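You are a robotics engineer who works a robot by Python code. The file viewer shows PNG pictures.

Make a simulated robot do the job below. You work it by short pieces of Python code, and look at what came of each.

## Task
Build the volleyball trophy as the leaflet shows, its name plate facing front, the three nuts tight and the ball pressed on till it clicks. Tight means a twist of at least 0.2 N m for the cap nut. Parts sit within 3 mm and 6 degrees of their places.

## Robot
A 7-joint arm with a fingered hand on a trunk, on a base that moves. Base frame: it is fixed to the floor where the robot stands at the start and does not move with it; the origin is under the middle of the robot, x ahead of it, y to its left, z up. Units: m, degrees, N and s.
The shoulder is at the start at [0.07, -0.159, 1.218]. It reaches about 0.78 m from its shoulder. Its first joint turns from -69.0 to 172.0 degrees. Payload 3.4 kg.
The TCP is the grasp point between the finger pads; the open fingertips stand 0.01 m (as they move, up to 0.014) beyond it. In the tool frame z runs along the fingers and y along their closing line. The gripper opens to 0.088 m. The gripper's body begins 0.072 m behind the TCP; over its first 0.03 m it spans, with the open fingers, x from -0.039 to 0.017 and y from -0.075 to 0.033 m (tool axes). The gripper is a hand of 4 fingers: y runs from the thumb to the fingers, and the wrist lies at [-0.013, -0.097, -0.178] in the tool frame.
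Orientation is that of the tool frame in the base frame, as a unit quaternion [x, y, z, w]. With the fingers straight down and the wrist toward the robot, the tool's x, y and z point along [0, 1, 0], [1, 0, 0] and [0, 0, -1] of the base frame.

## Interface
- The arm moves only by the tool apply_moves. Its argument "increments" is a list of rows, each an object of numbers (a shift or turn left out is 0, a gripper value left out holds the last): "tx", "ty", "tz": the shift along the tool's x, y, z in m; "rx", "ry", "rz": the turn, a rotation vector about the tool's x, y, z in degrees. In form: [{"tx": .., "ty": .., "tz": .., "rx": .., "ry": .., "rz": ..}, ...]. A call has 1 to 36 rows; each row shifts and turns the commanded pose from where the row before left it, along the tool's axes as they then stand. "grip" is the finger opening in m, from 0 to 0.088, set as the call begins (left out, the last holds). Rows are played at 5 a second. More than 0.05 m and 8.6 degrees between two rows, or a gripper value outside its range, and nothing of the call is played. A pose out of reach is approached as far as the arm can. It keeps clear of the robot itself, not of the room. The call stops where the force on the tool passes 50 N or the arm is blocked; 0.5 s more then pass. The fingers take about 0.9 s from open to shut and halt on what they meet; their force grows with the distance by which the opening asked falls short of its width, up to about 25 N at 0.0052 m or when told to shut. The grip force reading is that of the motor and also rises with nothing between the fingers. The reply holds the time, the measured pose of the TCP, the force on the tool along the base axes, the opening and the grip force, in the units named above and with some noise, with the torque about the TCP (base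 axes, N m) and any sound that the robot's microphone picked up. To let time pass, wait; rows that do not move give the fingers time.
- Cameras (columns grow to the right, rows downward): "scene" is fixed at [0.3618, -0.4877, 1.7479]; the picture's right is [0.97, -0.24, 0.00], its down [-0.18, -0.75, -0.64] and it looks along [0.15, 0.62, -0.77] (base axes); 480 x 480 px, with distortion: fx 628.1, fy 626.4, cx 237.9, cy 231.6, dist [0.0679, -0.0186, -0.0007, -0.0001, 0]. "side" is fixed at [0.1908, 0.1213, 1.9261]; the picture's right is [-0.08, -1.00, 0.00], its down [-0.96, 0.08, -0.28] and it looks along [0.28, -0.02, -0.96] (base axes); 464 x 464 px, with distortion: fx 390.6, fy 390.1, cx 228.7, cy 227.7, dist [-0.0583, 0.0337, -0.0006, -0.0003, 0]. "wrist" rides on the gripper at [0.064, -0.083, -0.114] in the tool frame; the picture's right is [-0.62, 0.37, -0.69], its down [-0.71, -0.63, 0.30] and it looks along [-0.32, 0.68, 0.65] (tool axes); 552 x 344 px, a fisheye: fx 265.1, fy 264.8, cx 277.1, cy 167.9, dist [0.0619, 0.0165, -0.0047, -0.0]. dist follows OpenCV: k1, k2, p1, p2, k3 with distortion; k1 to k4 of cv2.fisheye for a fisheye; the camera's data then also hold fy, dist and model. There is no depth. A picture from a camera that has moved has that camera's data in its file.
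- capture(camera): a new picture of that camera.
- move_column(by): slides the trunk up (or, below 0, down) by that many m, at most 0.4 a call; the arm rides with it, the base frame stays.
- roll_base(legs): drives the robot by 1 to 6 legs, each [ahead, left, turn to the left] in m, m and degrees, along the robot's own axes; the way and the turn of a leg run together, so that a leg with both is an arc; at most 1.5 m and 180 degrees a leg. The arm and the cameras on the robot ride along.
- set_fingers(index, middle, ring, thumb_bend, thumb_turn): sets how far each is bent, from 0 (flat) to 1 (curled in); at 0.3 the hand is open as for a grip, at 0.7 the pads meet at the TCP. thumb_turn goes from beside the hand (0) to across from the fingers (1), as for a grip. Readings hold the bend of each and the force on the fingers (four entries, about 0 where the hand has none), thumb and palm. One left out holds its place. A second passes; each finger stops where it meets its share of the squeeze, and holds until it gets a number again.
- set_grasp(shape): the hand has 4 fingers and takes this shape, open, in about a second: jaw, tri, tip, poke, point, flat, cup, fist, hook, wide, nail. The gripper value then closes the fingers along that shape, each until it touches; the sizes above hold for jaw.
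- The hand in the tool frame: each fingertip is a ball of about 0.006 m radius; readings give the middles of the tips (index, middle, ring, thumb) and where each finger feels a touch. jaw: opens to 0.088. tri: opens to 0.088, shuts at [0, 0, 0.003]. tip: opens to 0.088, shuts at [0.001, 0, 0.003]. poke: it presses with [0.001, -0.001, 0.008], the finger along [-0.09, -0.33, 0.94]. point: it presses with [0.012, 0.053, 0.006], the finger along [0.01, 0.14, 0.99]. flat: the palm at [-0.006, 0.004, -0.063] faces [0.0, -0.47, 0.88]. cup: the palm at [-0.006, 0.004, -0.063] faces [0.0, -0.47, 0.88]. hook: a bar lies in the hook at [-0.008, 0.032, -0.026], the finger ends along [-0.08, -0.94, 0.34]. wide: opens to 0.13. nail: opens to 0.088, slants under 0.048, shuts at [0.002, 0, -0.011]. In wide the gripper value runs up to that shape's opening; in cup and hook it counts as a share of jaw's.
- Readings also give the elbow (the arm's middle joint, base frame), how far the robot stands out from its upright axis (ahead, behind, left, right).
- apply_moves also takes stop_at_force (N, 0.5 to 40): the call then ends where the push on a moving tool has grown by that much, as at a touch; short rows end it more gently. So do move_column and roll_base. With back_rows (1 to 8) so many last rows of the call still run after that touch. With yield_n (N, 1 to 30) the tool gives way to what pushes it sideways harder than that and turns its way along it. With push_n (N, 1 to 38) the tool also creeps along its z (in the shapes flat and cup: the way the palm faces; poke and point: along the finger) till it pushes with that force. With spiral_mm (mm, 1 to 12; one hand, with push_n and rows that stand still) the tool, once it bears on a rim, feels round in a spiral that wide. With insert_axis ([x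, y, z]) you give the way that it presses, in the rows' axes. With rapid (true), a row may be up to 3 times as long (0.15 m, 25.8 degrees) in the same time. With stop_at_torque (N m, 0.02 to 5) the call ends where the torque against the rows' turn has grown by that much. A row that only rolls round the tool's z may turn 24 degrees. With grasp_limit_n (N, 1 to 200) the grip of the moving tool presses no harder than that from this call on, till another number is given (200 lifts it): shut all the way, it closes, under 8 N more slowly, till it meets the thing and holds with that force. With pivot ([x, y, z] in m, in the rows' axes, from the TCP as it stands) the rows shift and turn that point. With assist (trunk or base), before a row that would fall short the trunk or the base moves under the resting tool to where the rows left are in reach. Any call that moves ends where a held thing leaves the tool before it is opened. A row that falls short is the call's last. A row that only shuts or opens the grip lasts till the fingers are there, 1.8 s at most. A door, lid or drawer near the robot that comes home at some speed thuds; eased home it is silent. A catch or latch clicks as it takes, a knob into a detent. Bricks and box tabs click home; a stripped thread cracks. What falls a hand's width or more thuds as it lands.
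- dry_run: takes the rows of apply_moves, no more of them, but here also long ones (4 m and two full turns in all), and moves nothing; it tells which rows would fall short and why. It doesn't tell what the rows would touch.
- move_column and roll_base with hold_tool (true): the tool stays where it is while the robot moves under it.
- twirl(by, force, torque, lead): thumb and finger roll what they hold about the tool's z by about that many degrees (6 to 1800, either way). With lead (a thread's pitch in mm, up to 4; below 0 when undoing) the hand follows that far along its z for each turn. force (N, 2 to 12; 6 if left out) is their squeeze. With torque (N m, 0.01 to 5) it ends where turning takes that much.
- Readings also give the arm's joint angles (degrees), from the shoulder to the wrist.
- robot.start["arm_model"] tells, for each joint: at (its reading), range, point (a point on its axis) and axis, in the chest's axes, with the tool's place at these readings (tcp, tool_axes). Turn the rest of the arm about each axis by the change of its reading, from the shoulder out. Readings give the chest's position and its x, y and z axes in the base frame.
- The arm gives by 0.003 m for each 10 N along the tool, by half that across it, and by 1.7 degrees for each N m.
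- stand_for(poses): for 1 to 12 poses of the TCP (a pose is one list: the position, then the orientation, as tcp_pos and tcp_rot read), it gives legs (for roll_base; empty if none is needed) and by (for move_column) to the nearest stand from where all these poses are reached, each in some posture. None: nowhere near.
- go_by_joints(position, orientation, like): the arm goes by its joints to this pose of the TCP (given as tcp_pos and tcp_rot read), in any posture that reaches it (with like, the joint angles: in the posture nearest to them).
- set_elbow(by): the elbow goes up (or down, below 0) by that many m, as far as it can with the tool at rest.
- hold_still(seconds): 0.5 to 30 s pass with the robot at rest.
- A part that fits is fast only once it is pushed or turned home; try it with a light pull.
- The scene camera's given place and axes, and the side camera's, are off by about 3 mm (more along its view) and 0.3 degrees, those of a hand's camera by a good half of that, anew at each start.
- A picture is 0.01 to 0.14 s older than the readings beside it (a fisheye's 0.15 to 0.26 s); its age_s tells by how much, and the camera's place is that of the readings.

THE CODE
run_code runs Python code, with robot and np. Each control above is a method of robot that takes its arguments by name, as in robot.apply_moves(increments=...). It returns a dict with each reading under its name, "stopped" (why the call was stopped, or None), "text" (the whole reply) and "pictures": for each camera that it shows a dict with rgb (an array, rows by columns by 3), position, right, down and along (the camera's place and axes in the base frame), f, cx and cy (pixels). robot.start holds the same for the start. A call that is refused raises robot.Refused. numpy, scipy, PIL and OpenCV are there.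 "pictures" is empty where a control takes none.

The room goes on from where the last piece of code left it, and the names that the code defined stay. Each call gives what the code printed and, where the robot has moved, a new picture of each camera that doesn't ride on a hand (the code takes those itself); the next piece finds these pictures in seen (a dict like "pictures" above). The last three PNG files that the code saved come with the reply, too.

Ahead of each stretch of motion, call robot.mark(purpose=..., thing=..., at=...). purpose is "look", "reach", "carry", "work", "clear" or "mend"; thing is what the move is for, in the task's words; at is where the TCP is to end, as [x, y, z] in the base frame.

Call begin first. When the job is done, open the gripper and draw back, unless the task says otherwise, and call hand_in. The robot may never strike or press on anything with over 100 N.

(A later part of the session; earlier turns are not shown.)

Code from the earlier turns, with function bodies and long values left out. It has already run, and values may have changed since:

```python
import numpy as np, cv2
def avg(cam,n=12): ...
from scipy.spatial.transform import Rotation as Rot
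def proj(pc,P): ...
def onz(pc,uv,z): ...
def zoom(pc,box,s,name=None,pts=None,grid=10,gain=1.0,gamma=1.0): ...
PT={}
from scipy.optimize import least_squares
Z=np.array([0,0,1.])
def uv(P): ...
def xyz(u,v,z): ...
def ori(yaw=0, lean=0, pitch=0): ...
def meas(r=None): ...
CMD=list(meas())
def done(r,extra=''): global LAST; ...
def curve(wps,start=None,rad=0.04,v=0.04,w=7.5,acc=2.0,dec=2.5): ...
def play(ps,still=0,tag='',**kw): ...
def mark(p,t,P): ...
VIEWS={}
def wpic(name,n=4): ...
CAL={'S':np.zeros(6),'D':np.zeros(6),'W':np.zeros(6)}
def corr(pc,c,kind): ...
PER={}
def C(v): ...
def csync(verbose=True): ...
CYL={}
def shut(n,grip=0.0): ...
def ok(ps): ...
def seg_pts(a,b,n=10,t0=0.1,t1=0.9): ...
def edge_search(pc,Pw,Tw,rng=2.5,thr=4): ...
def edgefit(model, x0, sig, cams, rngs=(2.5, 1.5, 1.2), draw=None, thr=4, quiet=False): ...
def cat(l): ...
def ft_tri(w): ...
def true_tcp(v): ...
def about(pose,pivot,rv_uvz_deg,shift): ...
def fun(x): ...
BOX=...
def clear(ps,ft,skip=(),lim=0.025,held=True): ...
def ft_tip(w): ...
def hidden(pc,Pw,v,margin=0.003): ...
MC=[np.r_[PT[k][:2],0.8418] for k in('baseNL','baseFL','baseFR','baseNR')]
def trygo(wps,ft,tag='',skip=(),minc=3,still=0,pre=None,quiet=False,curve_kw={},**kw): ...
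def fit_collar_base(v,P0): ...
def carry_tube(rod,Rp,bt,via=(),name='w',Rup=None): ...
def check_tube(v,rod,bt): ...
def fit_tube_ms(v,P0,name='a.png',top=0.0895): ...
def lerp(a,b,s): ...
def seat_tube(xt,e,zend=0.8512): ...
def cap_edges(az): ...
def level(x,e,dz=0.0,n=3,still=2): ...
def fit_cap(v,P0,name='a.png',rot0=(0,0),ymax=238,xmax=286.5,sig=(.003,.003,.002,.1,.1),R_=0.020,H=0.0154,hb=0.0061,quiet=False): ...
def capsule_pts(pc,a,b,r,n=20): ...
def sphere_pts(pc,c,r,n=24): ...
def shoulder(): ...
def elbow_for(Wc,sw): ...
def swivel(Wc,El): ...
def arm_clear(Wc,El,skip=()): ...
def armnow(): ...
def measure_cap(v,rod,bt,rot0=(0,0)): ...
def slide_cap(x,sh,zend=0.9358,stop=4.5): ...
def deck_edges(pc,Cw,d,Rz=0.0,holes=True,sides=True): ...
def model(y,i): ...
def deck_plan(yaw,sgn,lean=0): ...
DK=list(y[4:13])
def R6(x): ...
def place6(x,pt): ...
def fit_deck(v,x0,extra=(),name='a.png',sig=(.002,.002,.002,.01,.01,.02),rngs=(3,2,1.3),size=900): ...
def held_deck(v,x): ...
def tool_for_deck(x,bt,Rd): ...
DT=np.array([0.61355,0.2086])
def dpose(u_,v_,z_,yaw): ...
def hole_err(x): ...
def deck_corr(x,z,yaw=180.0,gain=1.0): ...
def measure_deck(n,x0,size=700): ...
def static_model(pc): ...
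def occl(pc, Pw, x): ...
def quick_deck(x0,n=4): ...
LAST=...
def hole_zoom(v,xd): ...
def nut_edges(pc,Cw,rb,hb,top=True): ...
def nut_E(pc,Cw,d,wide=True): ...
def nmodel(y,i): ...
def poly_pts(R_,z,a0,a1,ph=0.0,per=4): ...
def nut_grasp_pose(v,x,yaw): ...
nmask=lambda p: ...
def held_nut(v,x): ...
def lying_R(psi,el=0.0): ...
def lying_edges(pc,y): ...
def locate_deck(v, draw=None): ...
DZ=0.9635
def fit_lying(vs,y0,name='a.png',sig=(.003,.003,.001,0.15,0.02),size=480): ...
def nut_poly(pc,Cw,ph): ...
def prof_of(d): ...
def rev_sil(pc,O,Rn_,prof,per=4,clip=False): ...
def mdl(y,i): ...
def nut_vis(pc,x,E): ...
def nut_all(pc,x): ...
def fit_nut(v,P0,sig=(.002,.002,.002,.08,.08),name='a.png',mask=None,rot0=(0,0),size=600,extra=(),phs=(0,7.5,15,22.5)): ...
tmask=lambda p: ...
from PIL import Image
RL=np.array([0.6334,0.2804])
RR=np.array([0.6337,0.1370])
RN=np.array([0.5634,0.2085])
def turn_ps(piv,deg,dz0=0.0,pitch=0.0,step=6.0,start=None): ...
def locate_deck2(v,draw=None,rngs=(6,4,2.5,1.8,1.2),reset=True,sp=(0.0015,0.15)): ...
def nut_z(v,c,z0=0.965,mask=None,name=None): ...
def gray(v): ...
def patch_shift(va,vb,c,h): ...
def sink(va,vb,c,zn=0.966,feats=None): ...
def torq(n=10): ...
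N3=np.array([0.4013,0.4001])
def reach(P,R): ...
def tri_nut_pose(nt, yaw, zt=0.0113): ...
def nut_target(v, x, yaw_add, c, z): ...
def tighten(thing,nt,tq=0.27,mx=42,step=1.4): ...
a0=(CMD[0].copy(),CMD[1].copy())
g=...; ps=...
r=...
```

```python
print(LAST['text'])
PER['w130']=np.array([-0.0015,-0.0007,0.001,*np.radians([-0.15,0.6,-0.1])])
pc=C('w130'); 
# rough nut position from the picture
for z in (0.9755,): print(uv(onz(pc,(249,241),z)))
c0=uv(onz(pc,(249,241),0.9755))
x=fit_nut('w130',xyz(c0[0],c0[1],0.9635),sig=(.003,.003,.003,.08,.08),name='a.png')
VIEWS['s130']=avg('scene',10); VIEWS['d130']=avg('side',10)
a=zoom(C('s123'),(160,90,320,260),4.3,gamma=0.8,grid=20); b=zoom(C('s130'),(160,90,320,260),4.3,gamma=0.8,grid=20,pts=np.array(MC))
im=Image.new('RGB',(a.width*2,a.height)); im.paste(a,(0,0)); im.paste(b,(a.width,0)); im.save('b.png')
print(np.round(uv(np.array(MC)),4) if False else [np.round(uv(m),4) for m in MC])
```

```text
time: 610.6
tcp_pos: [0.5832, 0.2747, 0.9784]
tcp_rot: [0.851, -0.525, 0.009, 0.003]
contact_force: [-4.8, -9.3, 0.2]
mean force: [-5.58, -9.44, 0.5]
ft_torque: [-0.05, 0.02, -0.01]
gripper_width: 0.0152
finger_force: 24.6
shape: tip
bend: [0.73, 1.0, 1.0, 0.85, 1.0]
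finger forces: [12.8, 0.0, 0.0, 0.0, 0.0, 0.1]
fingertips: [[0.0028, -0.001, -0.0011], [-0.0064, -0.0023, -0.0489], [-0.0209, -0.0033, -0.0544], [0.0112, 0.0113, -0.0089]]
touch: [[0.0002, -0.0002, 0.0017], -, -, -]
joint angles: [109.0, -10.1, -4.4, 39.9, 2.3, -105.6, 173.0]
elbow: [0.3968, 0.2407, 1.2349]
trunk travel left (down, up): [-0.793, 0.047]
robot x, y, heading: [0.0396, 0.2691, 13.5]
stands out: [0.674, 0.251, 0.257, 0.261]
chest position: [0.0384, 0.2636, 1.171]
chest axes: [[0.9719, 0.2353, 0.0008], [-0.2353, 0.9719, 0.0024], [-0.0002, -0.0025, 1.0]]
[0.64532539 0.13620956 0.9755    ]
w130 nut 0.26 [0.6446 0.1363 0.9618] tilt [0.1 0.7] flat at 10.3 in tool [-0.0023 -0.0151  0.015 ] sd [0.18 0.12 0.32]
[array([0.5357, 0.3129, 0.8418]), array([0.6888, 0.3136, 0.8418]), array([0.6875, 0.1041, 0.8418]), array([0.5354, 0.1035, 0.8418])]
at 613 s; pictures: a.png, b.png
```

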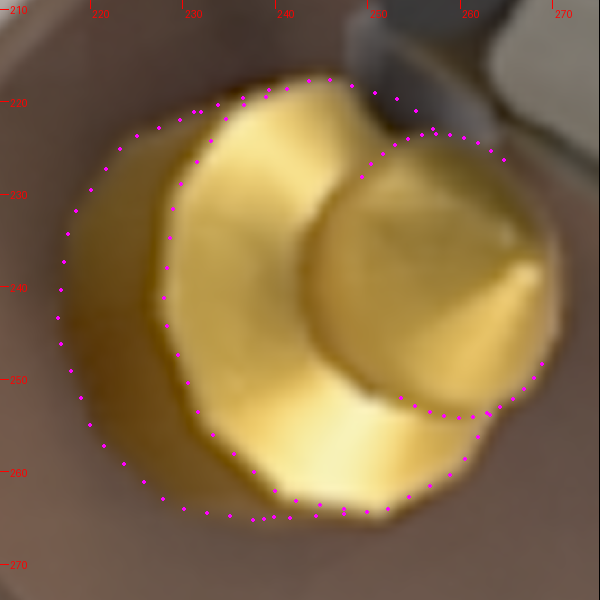

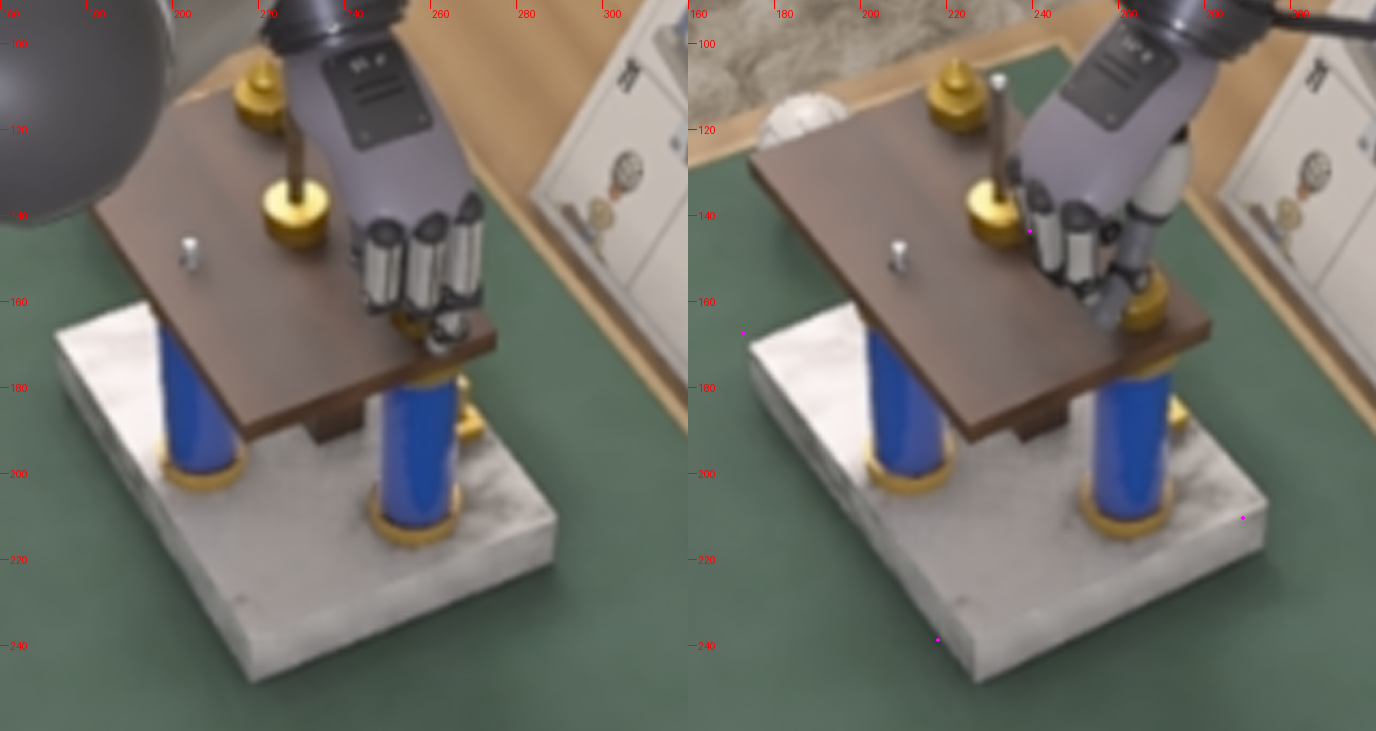

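```python
csync()
Pm,Rm=meas(); yt=CMD[1][:,1]
ps=[(Pm+yt*a+Z*b,CMD[1]) for a,b in ((0.001,0.0),(0.003,0.004),(0.006,0.012),(0.008,0.024),(0.009,0.036),(0.009,0.044))]
g=ok(ps); print(g)
if g[0]:
    mark('mend','second cap nut',ps[-1][0])
    r=play(ps,tag='away',grasp_limit_n=1.5); print(r['fingertips'])
    r=play([(CMD[0].copy(),CMD[1])],tag='open',grip=0.042,grasp_limit_n=6,still=2); print(r['fingertips'])
    pc=wpic('w131',8); zoom(C('w131'),(0,0,460,344),3,'b.png',gamma=0.75,grid=20)
    VIEWS['s131']=avg('scene',10); VIEWS['d131']=avg('side',10)
    zoom(C('s131'),(160,90,320,260),6,'a.png',gamma=0.8,grid=20,pts=np.array(MC))
```

```text
csync [-0.2  0.4  0. ] [-0.42 -0.02 -0.01] 0.0011 20
(True, 'every row is in reach')
away t 616.1 uvz [0.6316 0.1312 0.9788] err mm [  9.1   2.3 -43.6] deg [-0.49  0.05 -0.24] F [-4.9 -1.5  0.8] T [-0.02, -0.01, 0.0] w 0.0118 ff 13.3 [12.0, 0.1, 0.0, 0.0, 0.0, 0.0] q [109.4, -10.1, -4.5, 40.4, 2.3, -105.4, 172.9] stop stopped in row 2: the held thing left the tool; the commanded pose is now the measured one ['touch: [[0.0025, 0.0025, -0.0015], -, -, -]', "joints allow a turn about the tool's z of: [0.0, -50.0]", 'stopped in row 2: the held thing left the tool; the commanded pose is now the measured one']
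[[0.0022, -0.001, -0.0009], [-0.007, -0.0009, -0.0499], [-0.0209, -0.0033, -0.0544], [0.0107, 0.0093, -0.0056]]
open t 619.5 uvz [0.6342 0.1339 0.9789] err mm [2.6 2.7 0.1] deg [ 0.16 -0.16  0.06] F [5.1 2.9 1.5] T [0.01, -0.04, 0.02] w 0.0437 ff 0.1 [0.1, 0.0, 0.0, 0.0, 6.0, 0.0] q [109.4, -10.1, -4.5, 40.3, 2.4, -105.3, 172.9] stop None ['mean force: [0.76, 0.16, 1.17]', 'touch: [-, -, -, [0.0001, -0.0254, 0.0028]]', "joints allow a turn about the tool's z of: [0.0, -50.0]"]
[[0.0006, 0.027, 0.0042], [-0.0078, -0.0038, -0.0391], [-0.0211, -0.0061, -0.0458], [0.0004, -0.0285, 0.0031]]
at 620 s; pictures: scene, side, b.png, a.png
```

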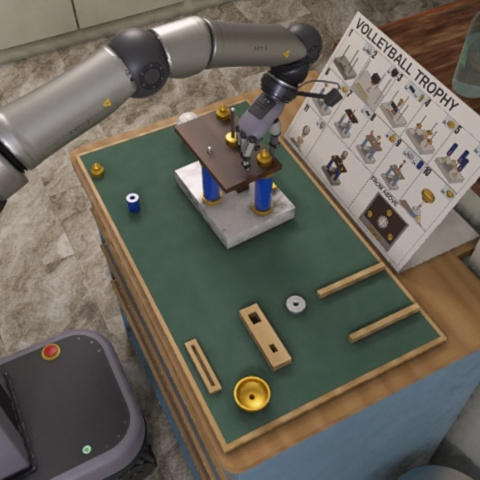

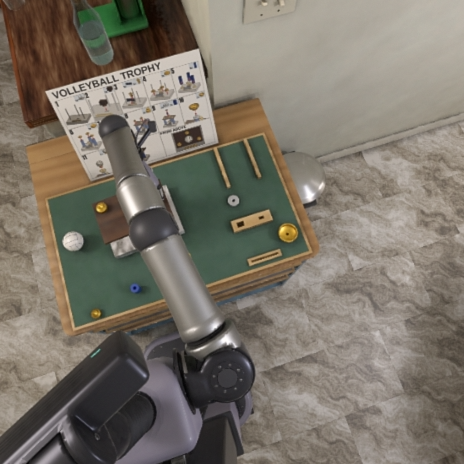

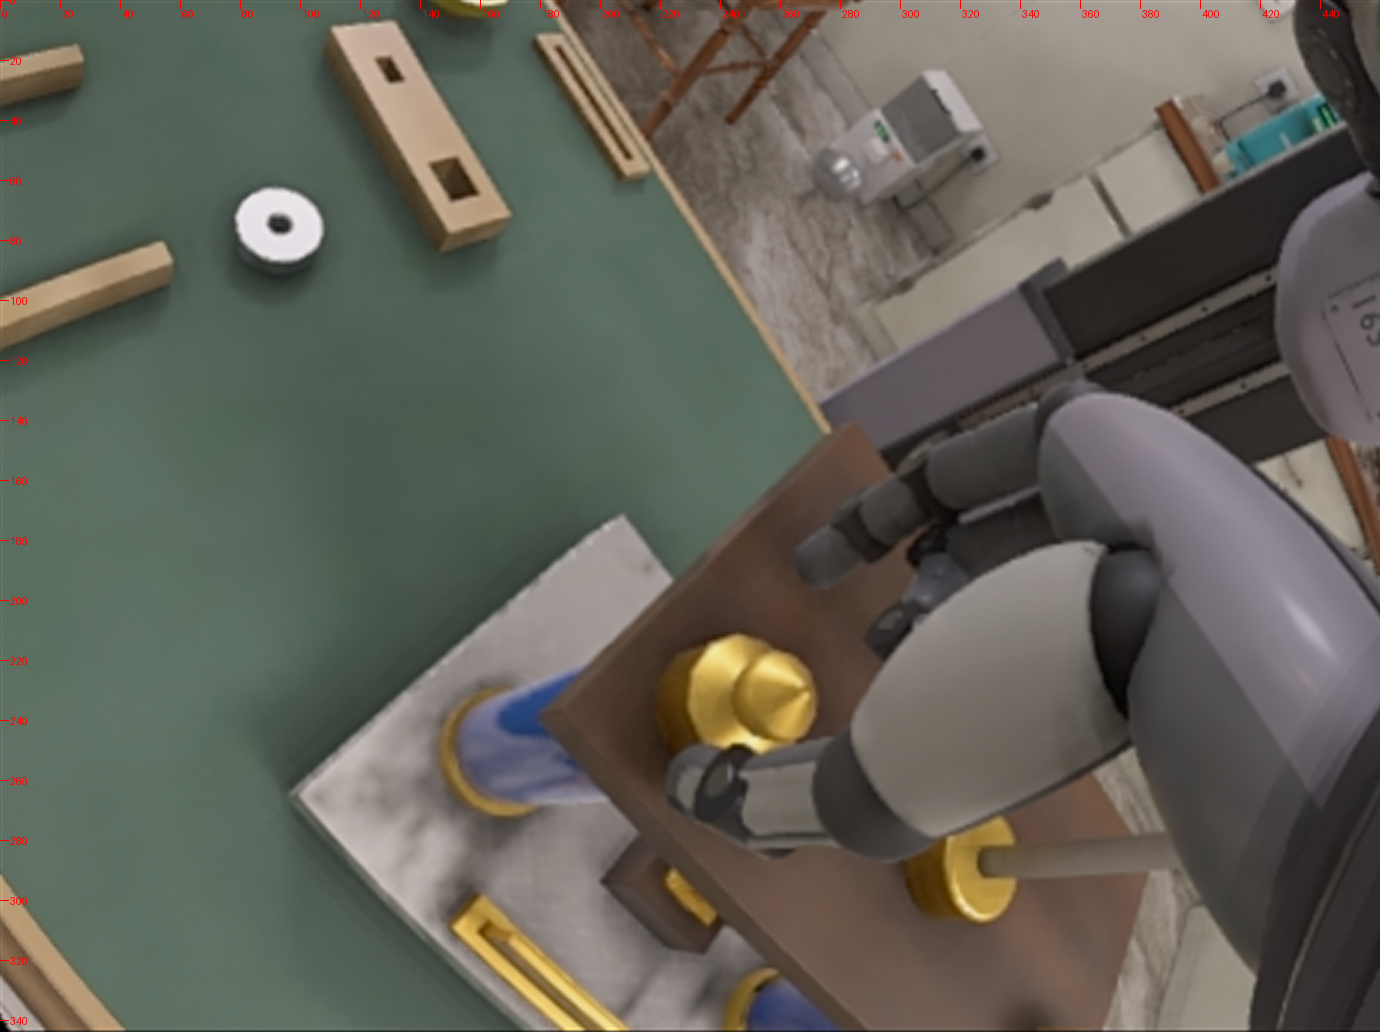

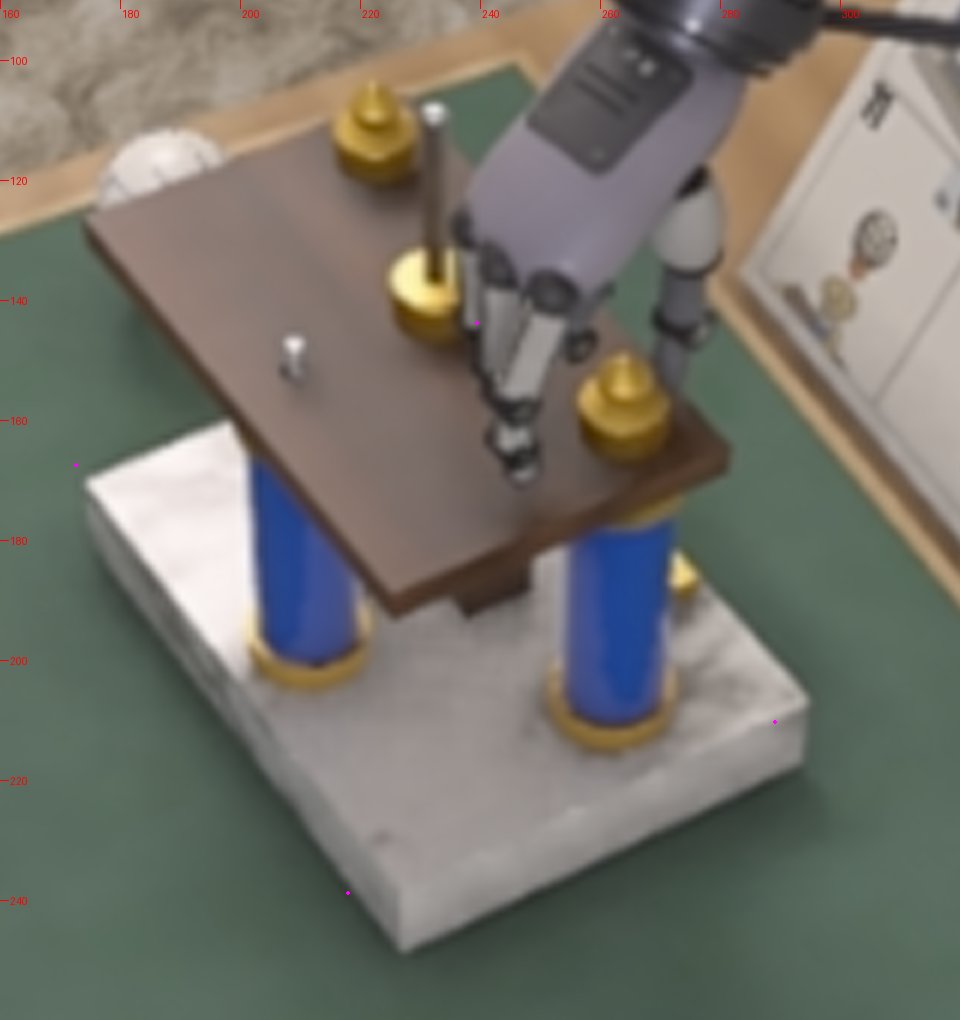

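```python
csync()
x=fit_nut('w131',xyz(0.6446,0.1363,0.9625),sig=(.003,.003,.003,.03,.03),name=None,mask=lambda p:p[:,1]<246)
yt=CMD[1][:,1]; P0=CMD[0].copy()
ps=[(P0-yt*a+Z*b,CMD[1]) for a,b in ((0.002,0.0),(0.005,0.003),(0.007,0.011),(0.008,0.023),(0.008,0.035),(0.008,0.042))]
g=ok(ps); print(g)
if g[0]:
    mark('clear','second cap nut',ps[-1][0])
    r=play(ps,tag='away',grip=0.056,still=3); print(r['fingertips'])
    pc=wpic('w132',8); zoom(C('w132'),(0,0,460,344),3,'b.png',gamma=0.75,grid=20)
    VIEWS['s132']=avg('scene',10); VIEWS['d132']=avg('side',10)
```

```text
csync [ 0.7  1.6 -2. ] [ 0.02 -0.03  0.05] 0.0013 20
w131 nut 0.2 [0.6451 0.137  0.963 ] tilt [0.1 0.8] flat at 10.3 in tool [-0.0013 -0.0113  0.0151] sd [0.32 0.12 0.44]
(True, 'every row is in reach')
away t 622.1 uvz [0.6405 0.1339 1.0189] err mm [ 0.3 -0.7  0.1] deg [ 0.06  0.11 -0.05] F [-0.  -0.2 -0.3] T [0.02, 0.0, 0.0] w 0.057 ff 0.1 [0.0, 0.1, 0.0, 0.0, 0.1, 0.0] q [109.6, -9.8, -4.9, 32.9, 2.5, -113.2, 172.8] stop None ['mean force: [0.26, -0.14, -0.09]', "joints allow a turn about the tool's z of: [0.0, -40.0]"]
[[0.0001, 0.0336, 0.0027], [-0.0078, -0.0038, -0.0391], [-0.0211, -0.0061, -0.0458], [0.0012, -0.0355, 0.0036]]
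at 622 s; pictures: scene, side, b.png
```

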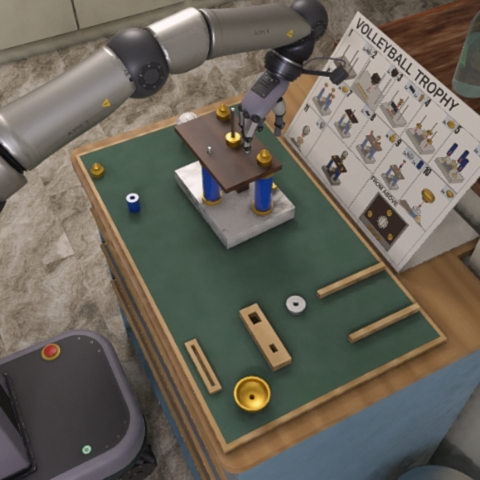

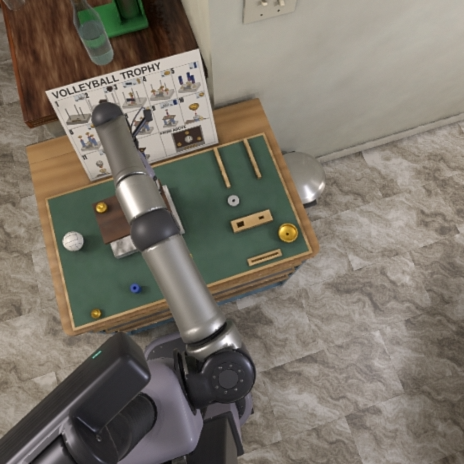

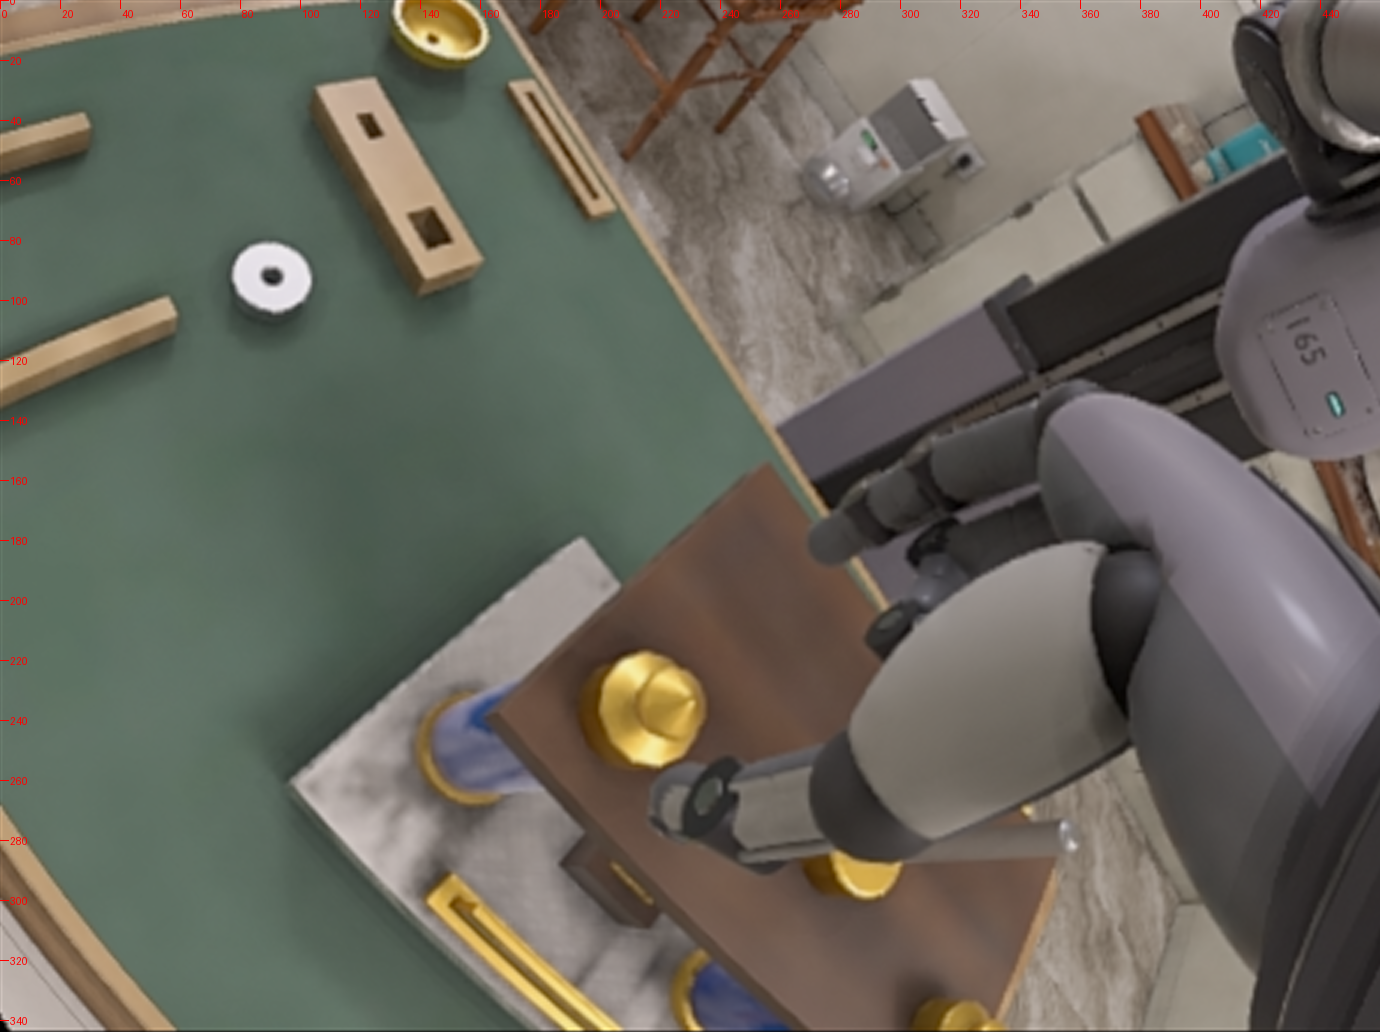

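```python
MC0=[np.array(m) for m in MC]; DT0=np.array(DT); print(DK)
```

```text
[np.float64(-0.0451958006867394), np.float64(0.07166105253621573), np.float64(-0.09478062348387117), np.float64(0.09477430379708292), np.float64(0.011301470429748207), np.float64(0.013482646042175354), np.float64(0.013893067877827655), np.float64(0.07600000013428593), np.float64(0.003411107858972132)]
at 622 s; pictures: none, as the robot has not moved
```

```python
def tmove(P,T):
    # trophy's move T=(du,dv,theta) about the deck's first place
    Q=Rot.from_rotvec(Z*T[2]).as_matrix(); c=xyz(*DT0,0); return (np.atleast_2d(P)-c)@Q.T+c+xyz(T[0],T[1],0)
def tro_edges(v,T):
    pc=C(v); xD=np.r_[DT0+T[:2],DZ,0,0,np.radians(180.05)+T[2]]
    Pw,Tw=place6(xD,deck_edges(pc,xyz(*xD[:3]),DK,Rz=180+np.degrees(T[2]),holes=False,sides=True))
    M=tmove(np.array(MC0),T); P2,T2=cat([seg_pts(M[i],M[(i+1)%4],24,0.03,0.97) for i in range(4)]); k2=~occl(pc,P2,xD)
    Pw=np.vstack([Pw,P2[k2]]); Tw=np.vstack([Tw,T2[k2]]); p=proj(pc,Pw); H,W_=pc['rgb'].shape[:2]
    kp=~hidden(pc,Pw,v)&(p[:,0]>3)&(p[:,0]<W_-4)&(p[:,1]>3)&(p[:,1]<H-4)
    c=xyz(*DT0,0); Q=Rot.from_rotvec(Z*T[2]).as_matrix()
    return (Pw[kp]-c-xyz(T[0],T[1],0))@Q+c,Tw[kp]@Q
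def fit_tro(vs,T0_,name=None,rngs=(2,1.3,1.0)):
    T=np.array(T0_,float); Es=[tro_edges(v,T) for v in vs]
    T,sd=edgefit(lambda T,i:(tmove(Es[i][0],T),Es[i][1]@Rot.from_rotvec(Z*T[2]).as_matrix().T),T,[.004,.004,.05],[C(v) for v in vs],rngs=rngs,draw=(name,700) if name else None,quiet=True)
    print(vs,np.round(T[:2]*1000,2),round(np.degrees(T[2]),2),np.round(sd*1000,2)); return T
Ta=fit_tro(['s107'],[0,0,0]); Ta2=fit_tro(['s123'],[0,0,0])
Tb=fit_tro(['s132'],[0.006,-0.002,np.radians(4)]); Tb=fit_tro(['s132'],Tb,'a.png')
PER['w132']=np.array([-0.0015,-0.0007,0.001,*np.radians([-0.15,0.6,-0.1])])
Tc=fit_tro(['w132'],Tb,rngs=(4,2.5,1.5,1.2)); Tc=fit_tro(['w132'],Tc,'b.png')
```

```text
['s107'] [-0.58 -0.61] 0.05 [0.08 0.1  1.29]
['s123'] [-0.7   0.43] -0.03 [0.09 0.1  1.59]
['s132'] [ 5.56 -2.09] 3.93 [0.08 0.09 1.38]
['s132'] [ 5.56 -2.1 ] 3.93 [0.08 0.09 1.36]
['w132'] [ 6.19 -2.13] 3.78 [0.06 0.05 1.04]
['w132'] [ 6.19 -2.13] 3.78 [0.06 0.05 1.05]
at 622 s; pictures: a.png, b.png
```

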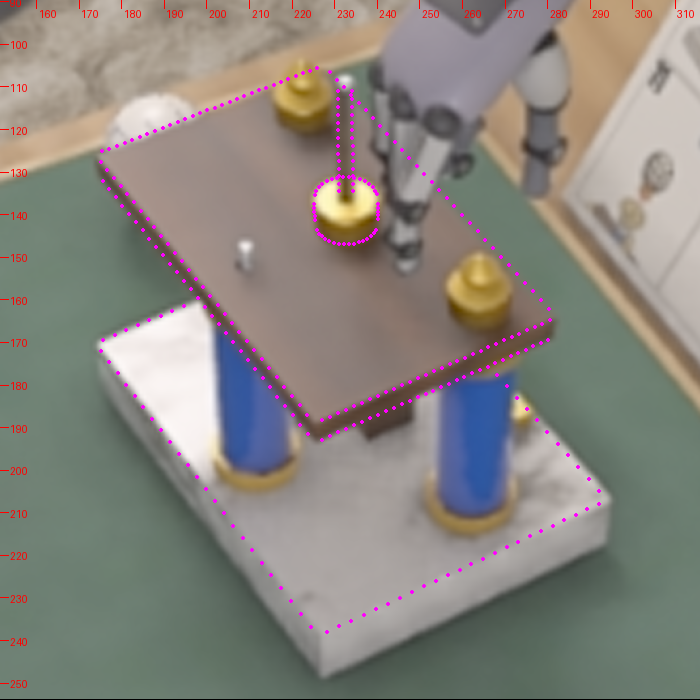

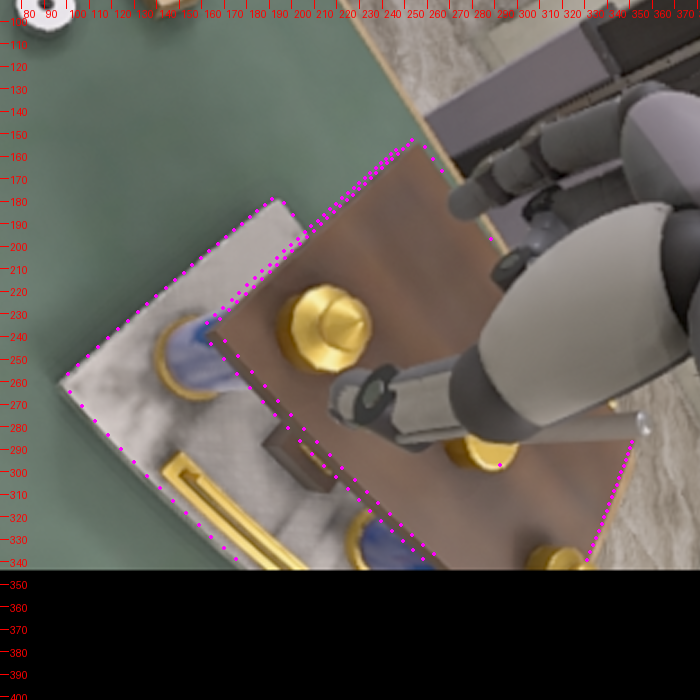

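```python
TT=np.array([0.0062,-0.0021,np.radians(3.85)])
RL0,RR0,RN0=RL.copy(),RR.copy(),RN.copy(); CYL0={k:(np.array(v[0]).copy(),)+tuple(v[1:]) for k,v in CYL.items()}; BOX0=dict(BOX); PT0={k:np.array(PT['rod'+k]).copy() for k in 'LRN'}
CYL0['nutR']=(xyz(*RR0,0)[:2],0.0137,0.9635,0.976); CYL0['acornR']=(xyz(*RR0,0)[:2],0.0085,0.976,0.993)
def set_tro(T):
    global RL,RR,RN,DT,TT
    TT=np.array(T); f=lambda c:uv(tmove(xyz(*c,0),TT)[0])[:2]
    RL,RR,RN,DT=f(RL0),f(RR0),f(RN0),f(DT0)
    for k,v in CYL0.items():
        if k in CYL and k[:3] in ('rod','col','tub','cap','stu','bos','aco') or k in ('nutL','nutR','nutN'): CYL[k]=(tmove(np.r_[v[0][:2],0],TT)[0][:2],)+v[1:]
    for k in 'LRN': PT['rod'+k]=tmove(PT0[k],TT)[0]
    for k in ('marble','rail','plate','block','star','deck2'):
        b=BOX0[k]; Q=np.array([f((a_,b_)) for a_ in b[:2] for b_ in b[2:4]]); BOX[k]=(Q[:,0].min(),Q[:,0].max(),Q[:,1].min(),Q[:,1].max(),b[4],b[5])
    print('L',RL,'R',RR,'N',RN,'stud',DT)
set_tro(TT); BOX.pop('deck',None)
def loc3(v,draw=None,rngs=(2.5,1.8,1.2),p0=(-0.0006,-0.0005,0.0003,-0.1,0.35,0),sp=(0.0015,0.25)):
    pc=VIEWS[v]; x0=np.r_[p0[:3],np.radians(p0[3:])]; PER[v]=x0.copy(); x=x0.copy(); sP=np.r_[[sp[0]]*3,[np.radians(sp[1])]*3]
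    P_,T_=tro_edges(v,TT); Pw=tmove(P_,TT); Tw=T_@Rot.from_rotvec(Z*TT[2]).as_matrix().T
    kp=((Pw-pc['position'])@pc['along'])>0.01; Pw=Pw[kp];Tw=Tw[kp]
    for rng in rngs:
        q,n,g=edge_search(corr(pc,CAL['W']+x,0),Pw,Tw,rng,6)
        o=least_squares(lambda y:np.r_[((proj(corr(pc,CAL['W']+y,0),Pw)-q)*n).sum(1)[g]/(0.45*max(1,rng/2)),(y-x0)/sP],x,x_scale=0.001,loss='cauchy'); x=o.x
    PER[v]=x; print('loc3',v,g.sum(),'med',np.round(np.median(np.abs(o.fun[:g.sum()]))*0.45,2),np.round(x[:3]*1000,1),np.round(np.degrees(x[3:]),2),'tcp-cmd',np.round(uv(true_tcp(v)[0]-pc['cmd'][0])*1000,1))
    if draw: zoom(C(v),(0,0,460,344),3,draw,pts=Pw,gamma=0.75,grid=20)
loc3('w132'); x=fit_nut('w132',xyz(*RR,0.9635),sig=(.002,.002,.002,.02,.02),name=None)
for yw in (-20,-30,-40,-60,-120,-135,-150,-165):
    print(yw,clear([(xyz(*RN,0.976),ori(yw))],ft_tip(0.04),held=False,skip=('deck2','capN','rodN','tubeN')),clear([(xyz(*RN,0.991),ori(yw))],ft_tri(0.088),held=False,skip=('deck2','capN','rodN','tubeN')))
P0=CMD[0].copy()
for yw in (-33.5,-63.5,-3.5):
    wps=[(xyz(0.60,0.125,1.07),ori(-130)),(xyz(0.49,0.19,1.06),ori(-70 if yw<-50 else -55)),(xyz(0.43,0.34,0.97),ori(yw)),(xyz(*N3,0.91),ori(yw)),(xyz(*N3,0.858),ori(yw))]
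    ps=curve(wps,rad=0.04,v=0.035,w=8.3); print(yw,len(ps),ok(ps),clear(ps,ft_tip(0.056),held=False))
```

```text
L [0.63473422 0.27947079] R [0.64466208 0.13641455] N [0.56971989 0.20303292] stud [0.61975 0.2065 ]
loc3 w132 126 med 0.11 [-1.6  0.6  1.2] [ 0.12  0.6  -0.  ] tcp-cmd [-1.   0.8 -2.2]
w132 nut 0.27 [0.6441 0.1377 0.9604] tilt [0.  1.3] flat at 10.3 in tool [-0.0021 -0.0058  0.0562] sd [0.26 0.14 0.45]
-20 {'stud': (3.2, 'f0'), 'boss': (4.0, 'f0')} {'stud': (2.3, 'f0'), 'boss': (3.5, 'f0')}
-30 {'boss': (8.7, 'f0'), 'stud': (10.0, 'f0')} {'boss': (7.2, 'f0'), 'stud': (9.7, 'f0')}
-40 {'boss': (14.0, 'f0'), 'stud': (16.5, 'f0')} {'boss': (14.1, 'f0'), 'stud': (16.3, 'f0')}
-60 {'boss': (24.8, 'f0')} {}
-120 {'boss': (21.0, 'thumb'), 'stud': (22.9, 'thumb')} {'stud': (24.8, 'thumb')}
-135 {'boss': (13.8, 'thumb'), 'stud': (16.1, 'thumb')} {'stud': (15.8, 'thumb'), 'boss': (17.7, 'thumb')}
-150 {'boss': (7.6, 'thumb'), 'stud': (9.2, 'thumb')} {'stud': (6.2, 'thumb'), 'boss': (7.5, 'thumb')}
-165 {'boss': (3.3, 'thumb'), 'stud': (3.6, 'thumb')} {'stud': (-3.3, 'thumb'), 'boss': (4.0, 'thumb')}
-33.5 25 (False, "would fall short: row 20 (row 20: the arm would meet the robot's body; short by 0.02 m and 1.0 degrees; another posture of the arm reaches the last po") {'nut3': (14.5, 'f0')}
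-63.5 23 (False, "would fall short: row 17, 21, 22, 23 (row 17: the arm would meet the robot's body; short by 0.021 m and 1.0 degrees; another posture of the arm reache") {'nut3': (13.8, 'f0')}
-3.5 26 (False, "would fall short: row 23 (row 23: the arm would meet the robot's body; short by 0.034 m and 0.0 degrees; the last pose is in reach with the trunk move") {'nut3': (14.8, 'thumb')}
at 622 s; pictures: scene, side
```

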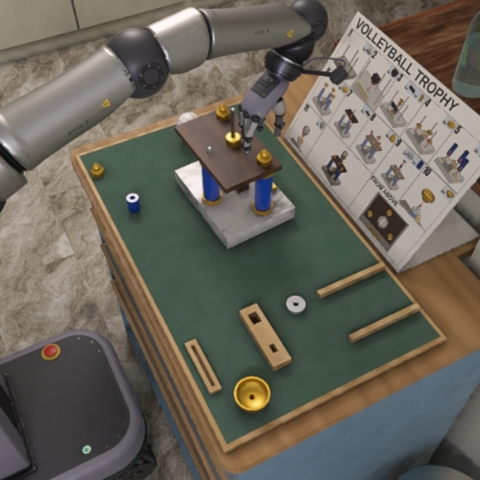

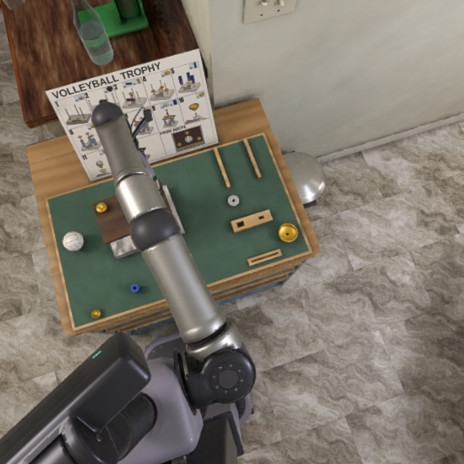

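```python
res=[]
for yw in (-33.5,-3.5,26.5,56.5,-63.5):
  for mid in ((0.47,0.33,0.98),(0.50,0.36,1.0),(0.44,0.30,0.94),(0.48,0.40,0.95)):
    for y2 in (-70,-40):
        wps=[(xyz(0.60,0.125,1.07),ori(-135)),(xyz(0.52,0.19,1.06),ori(y2-15)),(xyz(*mid),ori((y2+2*yw)/3)),(xyz(N3[0]+0.012,N3[1],0.90),ori(yw)),(xyz(*N3,0.858),ori(yw))]
        ps=curve(wps,rad=0.04,v=0.04,w=8.4); ps2=ps+[(xyz(*N3,0.84),ori(yw)),(xyz(*N3,0.82),ori(yw))]
        g=ok(ps2); print(yw,mid,y2,len(ps),g[0],g[1][:80])
        if g[0]: res.append((len(ps),yw,mid,y2))
print(sorted(res))
```

```text
-33.5 (0.47, 0.33, 0.98) -70 21 False would fall short: row 16 (row 16: the arm would meet the robot's body; short by 
-33.5 (0.47, 0.33, 0.98) -40 24 False would fall short: row 19 (row 19: the arm would meet the robot's body; short by 
-33.5 (0.5, 0.36, 1.0) -70 22 False would fall short: row 16 (row 16: the arm would meet the robot's body; short by 
-33.5 (0.5, 0.36, 1.0) -40 25 True every row is in reach
-33.5 (0.44, 0.3, 0.94) -70 21 False would fall short: row 16 (row 16: the arm would meet the robot's body; short by 
-33.5 (0.44, 0.3, 0.94) -40 24 False would fall short: row 21 (row 21: the arm would meet the robot's body; short by 
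-33.5 (0.48, 0.4, 0.95) -70 21 True every row is in reach
-33.5 (0.48, 0.4, 0.95) -40 24 False would fall short: row 20 (row 20: the arm would meet the robot's body; short by 
-3.5 (0.47, 0.33, 0.98) -70 24 True every row is in reach
-3.5 (0.47, 0.33, 0.98) -40 25 True every row is in reach
-3.5 (0.5, 0.36, 1.0) -70 24 True every row is in reach
-3.5 (0.5, 0.36, 1.0) -40 25 True every row is in reach
-3.5 (0.44, 0.3, 0.94) -70 23 True every row is in reach
-3.5 (0.44, 0.3, 0.94) -40 24 True every row is in reach
-3.5 (0.48, 0.4, 0.95) -70 23 True every row is in reach
-3.5 (0.48, 0.4, 0.95) -40 25 True every row is in reach
26.5 (0.47, 0.33, 0.98) -70 27 True every row is in reach
26.5 (0.47, 0.33, 0.98) -40 27 True every row is in reach
26.5 (0.5, 0.36, 1.0) -70 27 True every row is in reach
26.5 (0.5, 0.36, 1.0) -40 27 True every row is in reach
26.5 (0.44, 0.3, 0.94) -70 27 True every row is in reach
26.5 (0.44, 0.3, 0.94) -40 27 True every row is in reach
26.5 (0.48, 0.4, 0.95) -70 27 True every row is in reach
26.5 (0.48, 0.4, 0.95) -40 27 True every row is in reach
56.5 (0.47, 0.33, 0.98) -70 30 True every row is in reach
56.5 (0.47, 0.33, 0.98) -40 30 True every row is in reach
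56.5 (0.5, 0.36, 1.0) -70 30 True every row is in reach
56.5 (0.5, 0.36, 1.0) -40 30 True every row is in reach
56.5 (0.44, 0.3, 0.94) -70 30 True every row is in reach
56.5 (0.44, 0.3, 0.94) -40 30 True every row is in reach
56.5 (0.48, 0.4, 0.95) -70 30 True every row is in reach
56.5 (0.48, 0.4, 0.95) -40 30 True every row is in reach
-63.5 (0.47, 0.33, 0.98) -70 20 False would fall short: row 14, 18, 19, 20, 21, 22 (row 14: the arm would meet the rob
-63.5 (0.47, 0.33, 0.98) -40 24 False would fall short: row 19 (row 19: the arm would meet the robot's body; short by 
-63.5 (0.5, 0.36, 1.0) -70 21 False would fall short: row 15, 19, 20, 21, 22, 23 (row 15: the arm would meet the rob
-63.5 (0.5, 0.36, 1.0) -40 24 False would fall short: row 18, 22, 23, 24, 25, 26 (row 18: the arm would meet the rob
-63.5 (0.44, 0.3, 0.94) -70 20 False would fall short: row 14, 18, 19, 20, 21, 22 (row 14: the arm would meet the rob
-63.5 (0.44, 0.3, 0.94) -40 24 False would fall short: row 19 (row 19: the arm would meet the robot's body; short by 
-63.5 (0.48, 0.4, 0.95) -70 21 False would fall short: row 14, 19, 20, 21, 22, 23 (row 14: the arm would meet the rob
-63.5 (0.48, 0.4, 0.95) -40 24 False would fall short: row 18, 22, 23, 24, 25, 26 (row 18: the arm would meet the rob
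[(21, -33.5, (0.48, 0.4, 0.95), -70), (23, -3.5, (0.44, 0.3, 0.94), -70), (23, -3.5, (0.48, 0.4, 0.95), -70), (24, -3.5, (0.44, 0.3, 0.94), -40), (24, -3.5, (0.47, 0.33, 0.98), -70), (24, -3.5, (0.5, 0.36, 1.0), -70), (25, -33.5, (0.5, 0.36, 1.0), -40), (25, -3.5, (0.47, 0.33, 0.98), -40), (25, -3.5, (0.48, 0.4, 0.95), -40), (25, -3.5, (0.5, 0.36, 1.0), -40), (27, 26.5, (0.44, 0.3, 0.94), -70), (27, 26.5, (0.44, 0.3, 0.94), -40), (27, 26.5, (0.47, 0.33, 0.98), -70), (27, 26.5, (0.47, 0.33, 0.98), -40), (27, 26.5, (0.48, 0.4, 0.95), -70), (27, 26.5, (0.48, 0.4, 0.95), -40), (27, 26.5, (0.5, 0.36, 1.0), -70), (27, 26.5, (0.5, 0.36, 1.0), -40), (30, 56.5, (0.44, 0.3, 0.94), -70), (30, 56.5, (0.44, 0.3, 0.94), -40), (30, 56.5, (0.47, 0.33, 0.98), -70), (30, 56.5, (0.47, 0.33, 0.98), -40), (30, 56.5, (0.48, 0.4, 0.95), -70), (30, 56.5, (0.48, 0.4, 0.95), -40), (30, 56.5, (0.5, 0.36, 1.0), -70), (30, 56.5, (0.5, 0.36, 1.0), -40)]
at 622 s; pictures: scene, side
```

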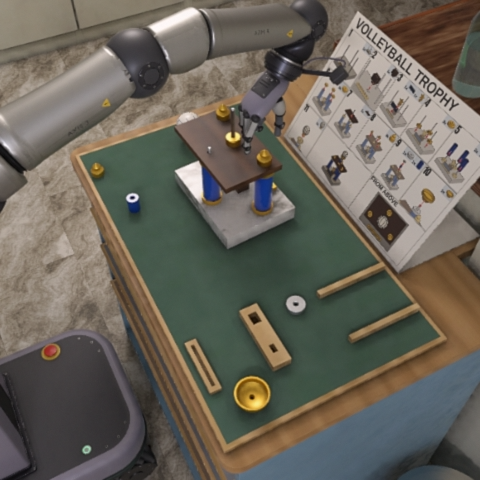

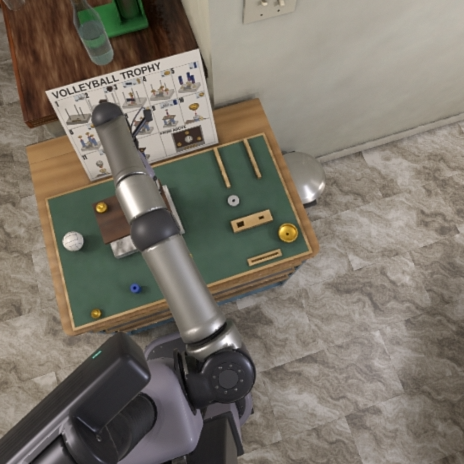

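```python
yw=-3.5
wps=[(xyz(0.60,0.125,1.07),ori(-135)),(xyz(0.52,0.19,1.06),ori(-85)),(xyz(0.47,0.33,0.98),ori((-70+2*yw)/3)),(xyz(N3[0]+0.012,N3[1],0.90),ori(yw)),(xyz(*N3,0.858),ori(yw))]
mark('reach','third cap nut',xyz(*N3,0.82))
r=trygo(wps,ft_tip(0.056),'to nut3',curve_kw=dict(rad=0.04,v=0.04,w=8.4))
r=done(robot.set_grasp(shape='tri'),'shape'); r=done(robot.hold_still(seconds=0.5),'hold')
pc=wpic('w133',6); x=fit_nut('w133',xyz(*N3,0.8095),sig=(.004,.004,.002,.01,.01),name='a.png')
zoom(C('w133'),(100,80,400,344),4,'b.png',gamma=0.7)
```

```text
to nut3 24 (True, 'every row is in reach') {'nut3': (14.8, 'thumb')}
to nut3 t 628.0 uvz [0.4009 0.3999 0.8579] err mm [-0.4 -0.2 -0.1] deg [ 0.    0.   -0.27] F [ 0.3 -0.4 -0.1] T [-0.02, 0.0, 0.02] w 0.0574 ff 0.1 [0.0, 0.0, 0.0, 0.0, 0.0, 0.0] q [106.8, -18.9, 56.9, 115.2, -117.4, -77.4, 146.0] stop None ["joints allow a turn about the tool's z of: [50.0, -150.0]"]
shape t 628.9 uvz [0.4011 0.3998 0.858 ] err mm [-0.2 -0.3  0. ] deg [ 0.    0.   -0.27] F [ 0.3 -0.1  0.3] T [-0.02, 0.02, -0.01] w 0.0807 ff 0.1 [0.0, 0.0, 0.0, 0.1, 0.0, 0.0] q [106.9, -18.9, 56.9, 115.3, -117.4, -77.4, 146.0] stop None []
hold t 629.4 uvz [0.4011 0.3998 0.858 ] err mm [-0.2 -0.3  0. ] deg [ 0.    0.   -0.27] F [-0.7  0.3  0.3] T [0.01, -0.03, 0.01] w 0.0875 ff 0.0 [0.0, 0.0, 0.0, 0.0, 0.0, 0.0] q [106.9, -18.9, 56.9, 115.3, -117.4, -77.4, 146.0] stop None ['mean force: [0.07, -0.52, 0.18]']
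w133 nut 0.26 [0.4015 0.3998 0.8079] tilt [0.1 0. ] flat at 27.7 in tool [-0.0006  0.0012  0.049 ] sd [0.21 0.2  0.43]
at 629 s; pictures: scene, side, a.png, b.png
```

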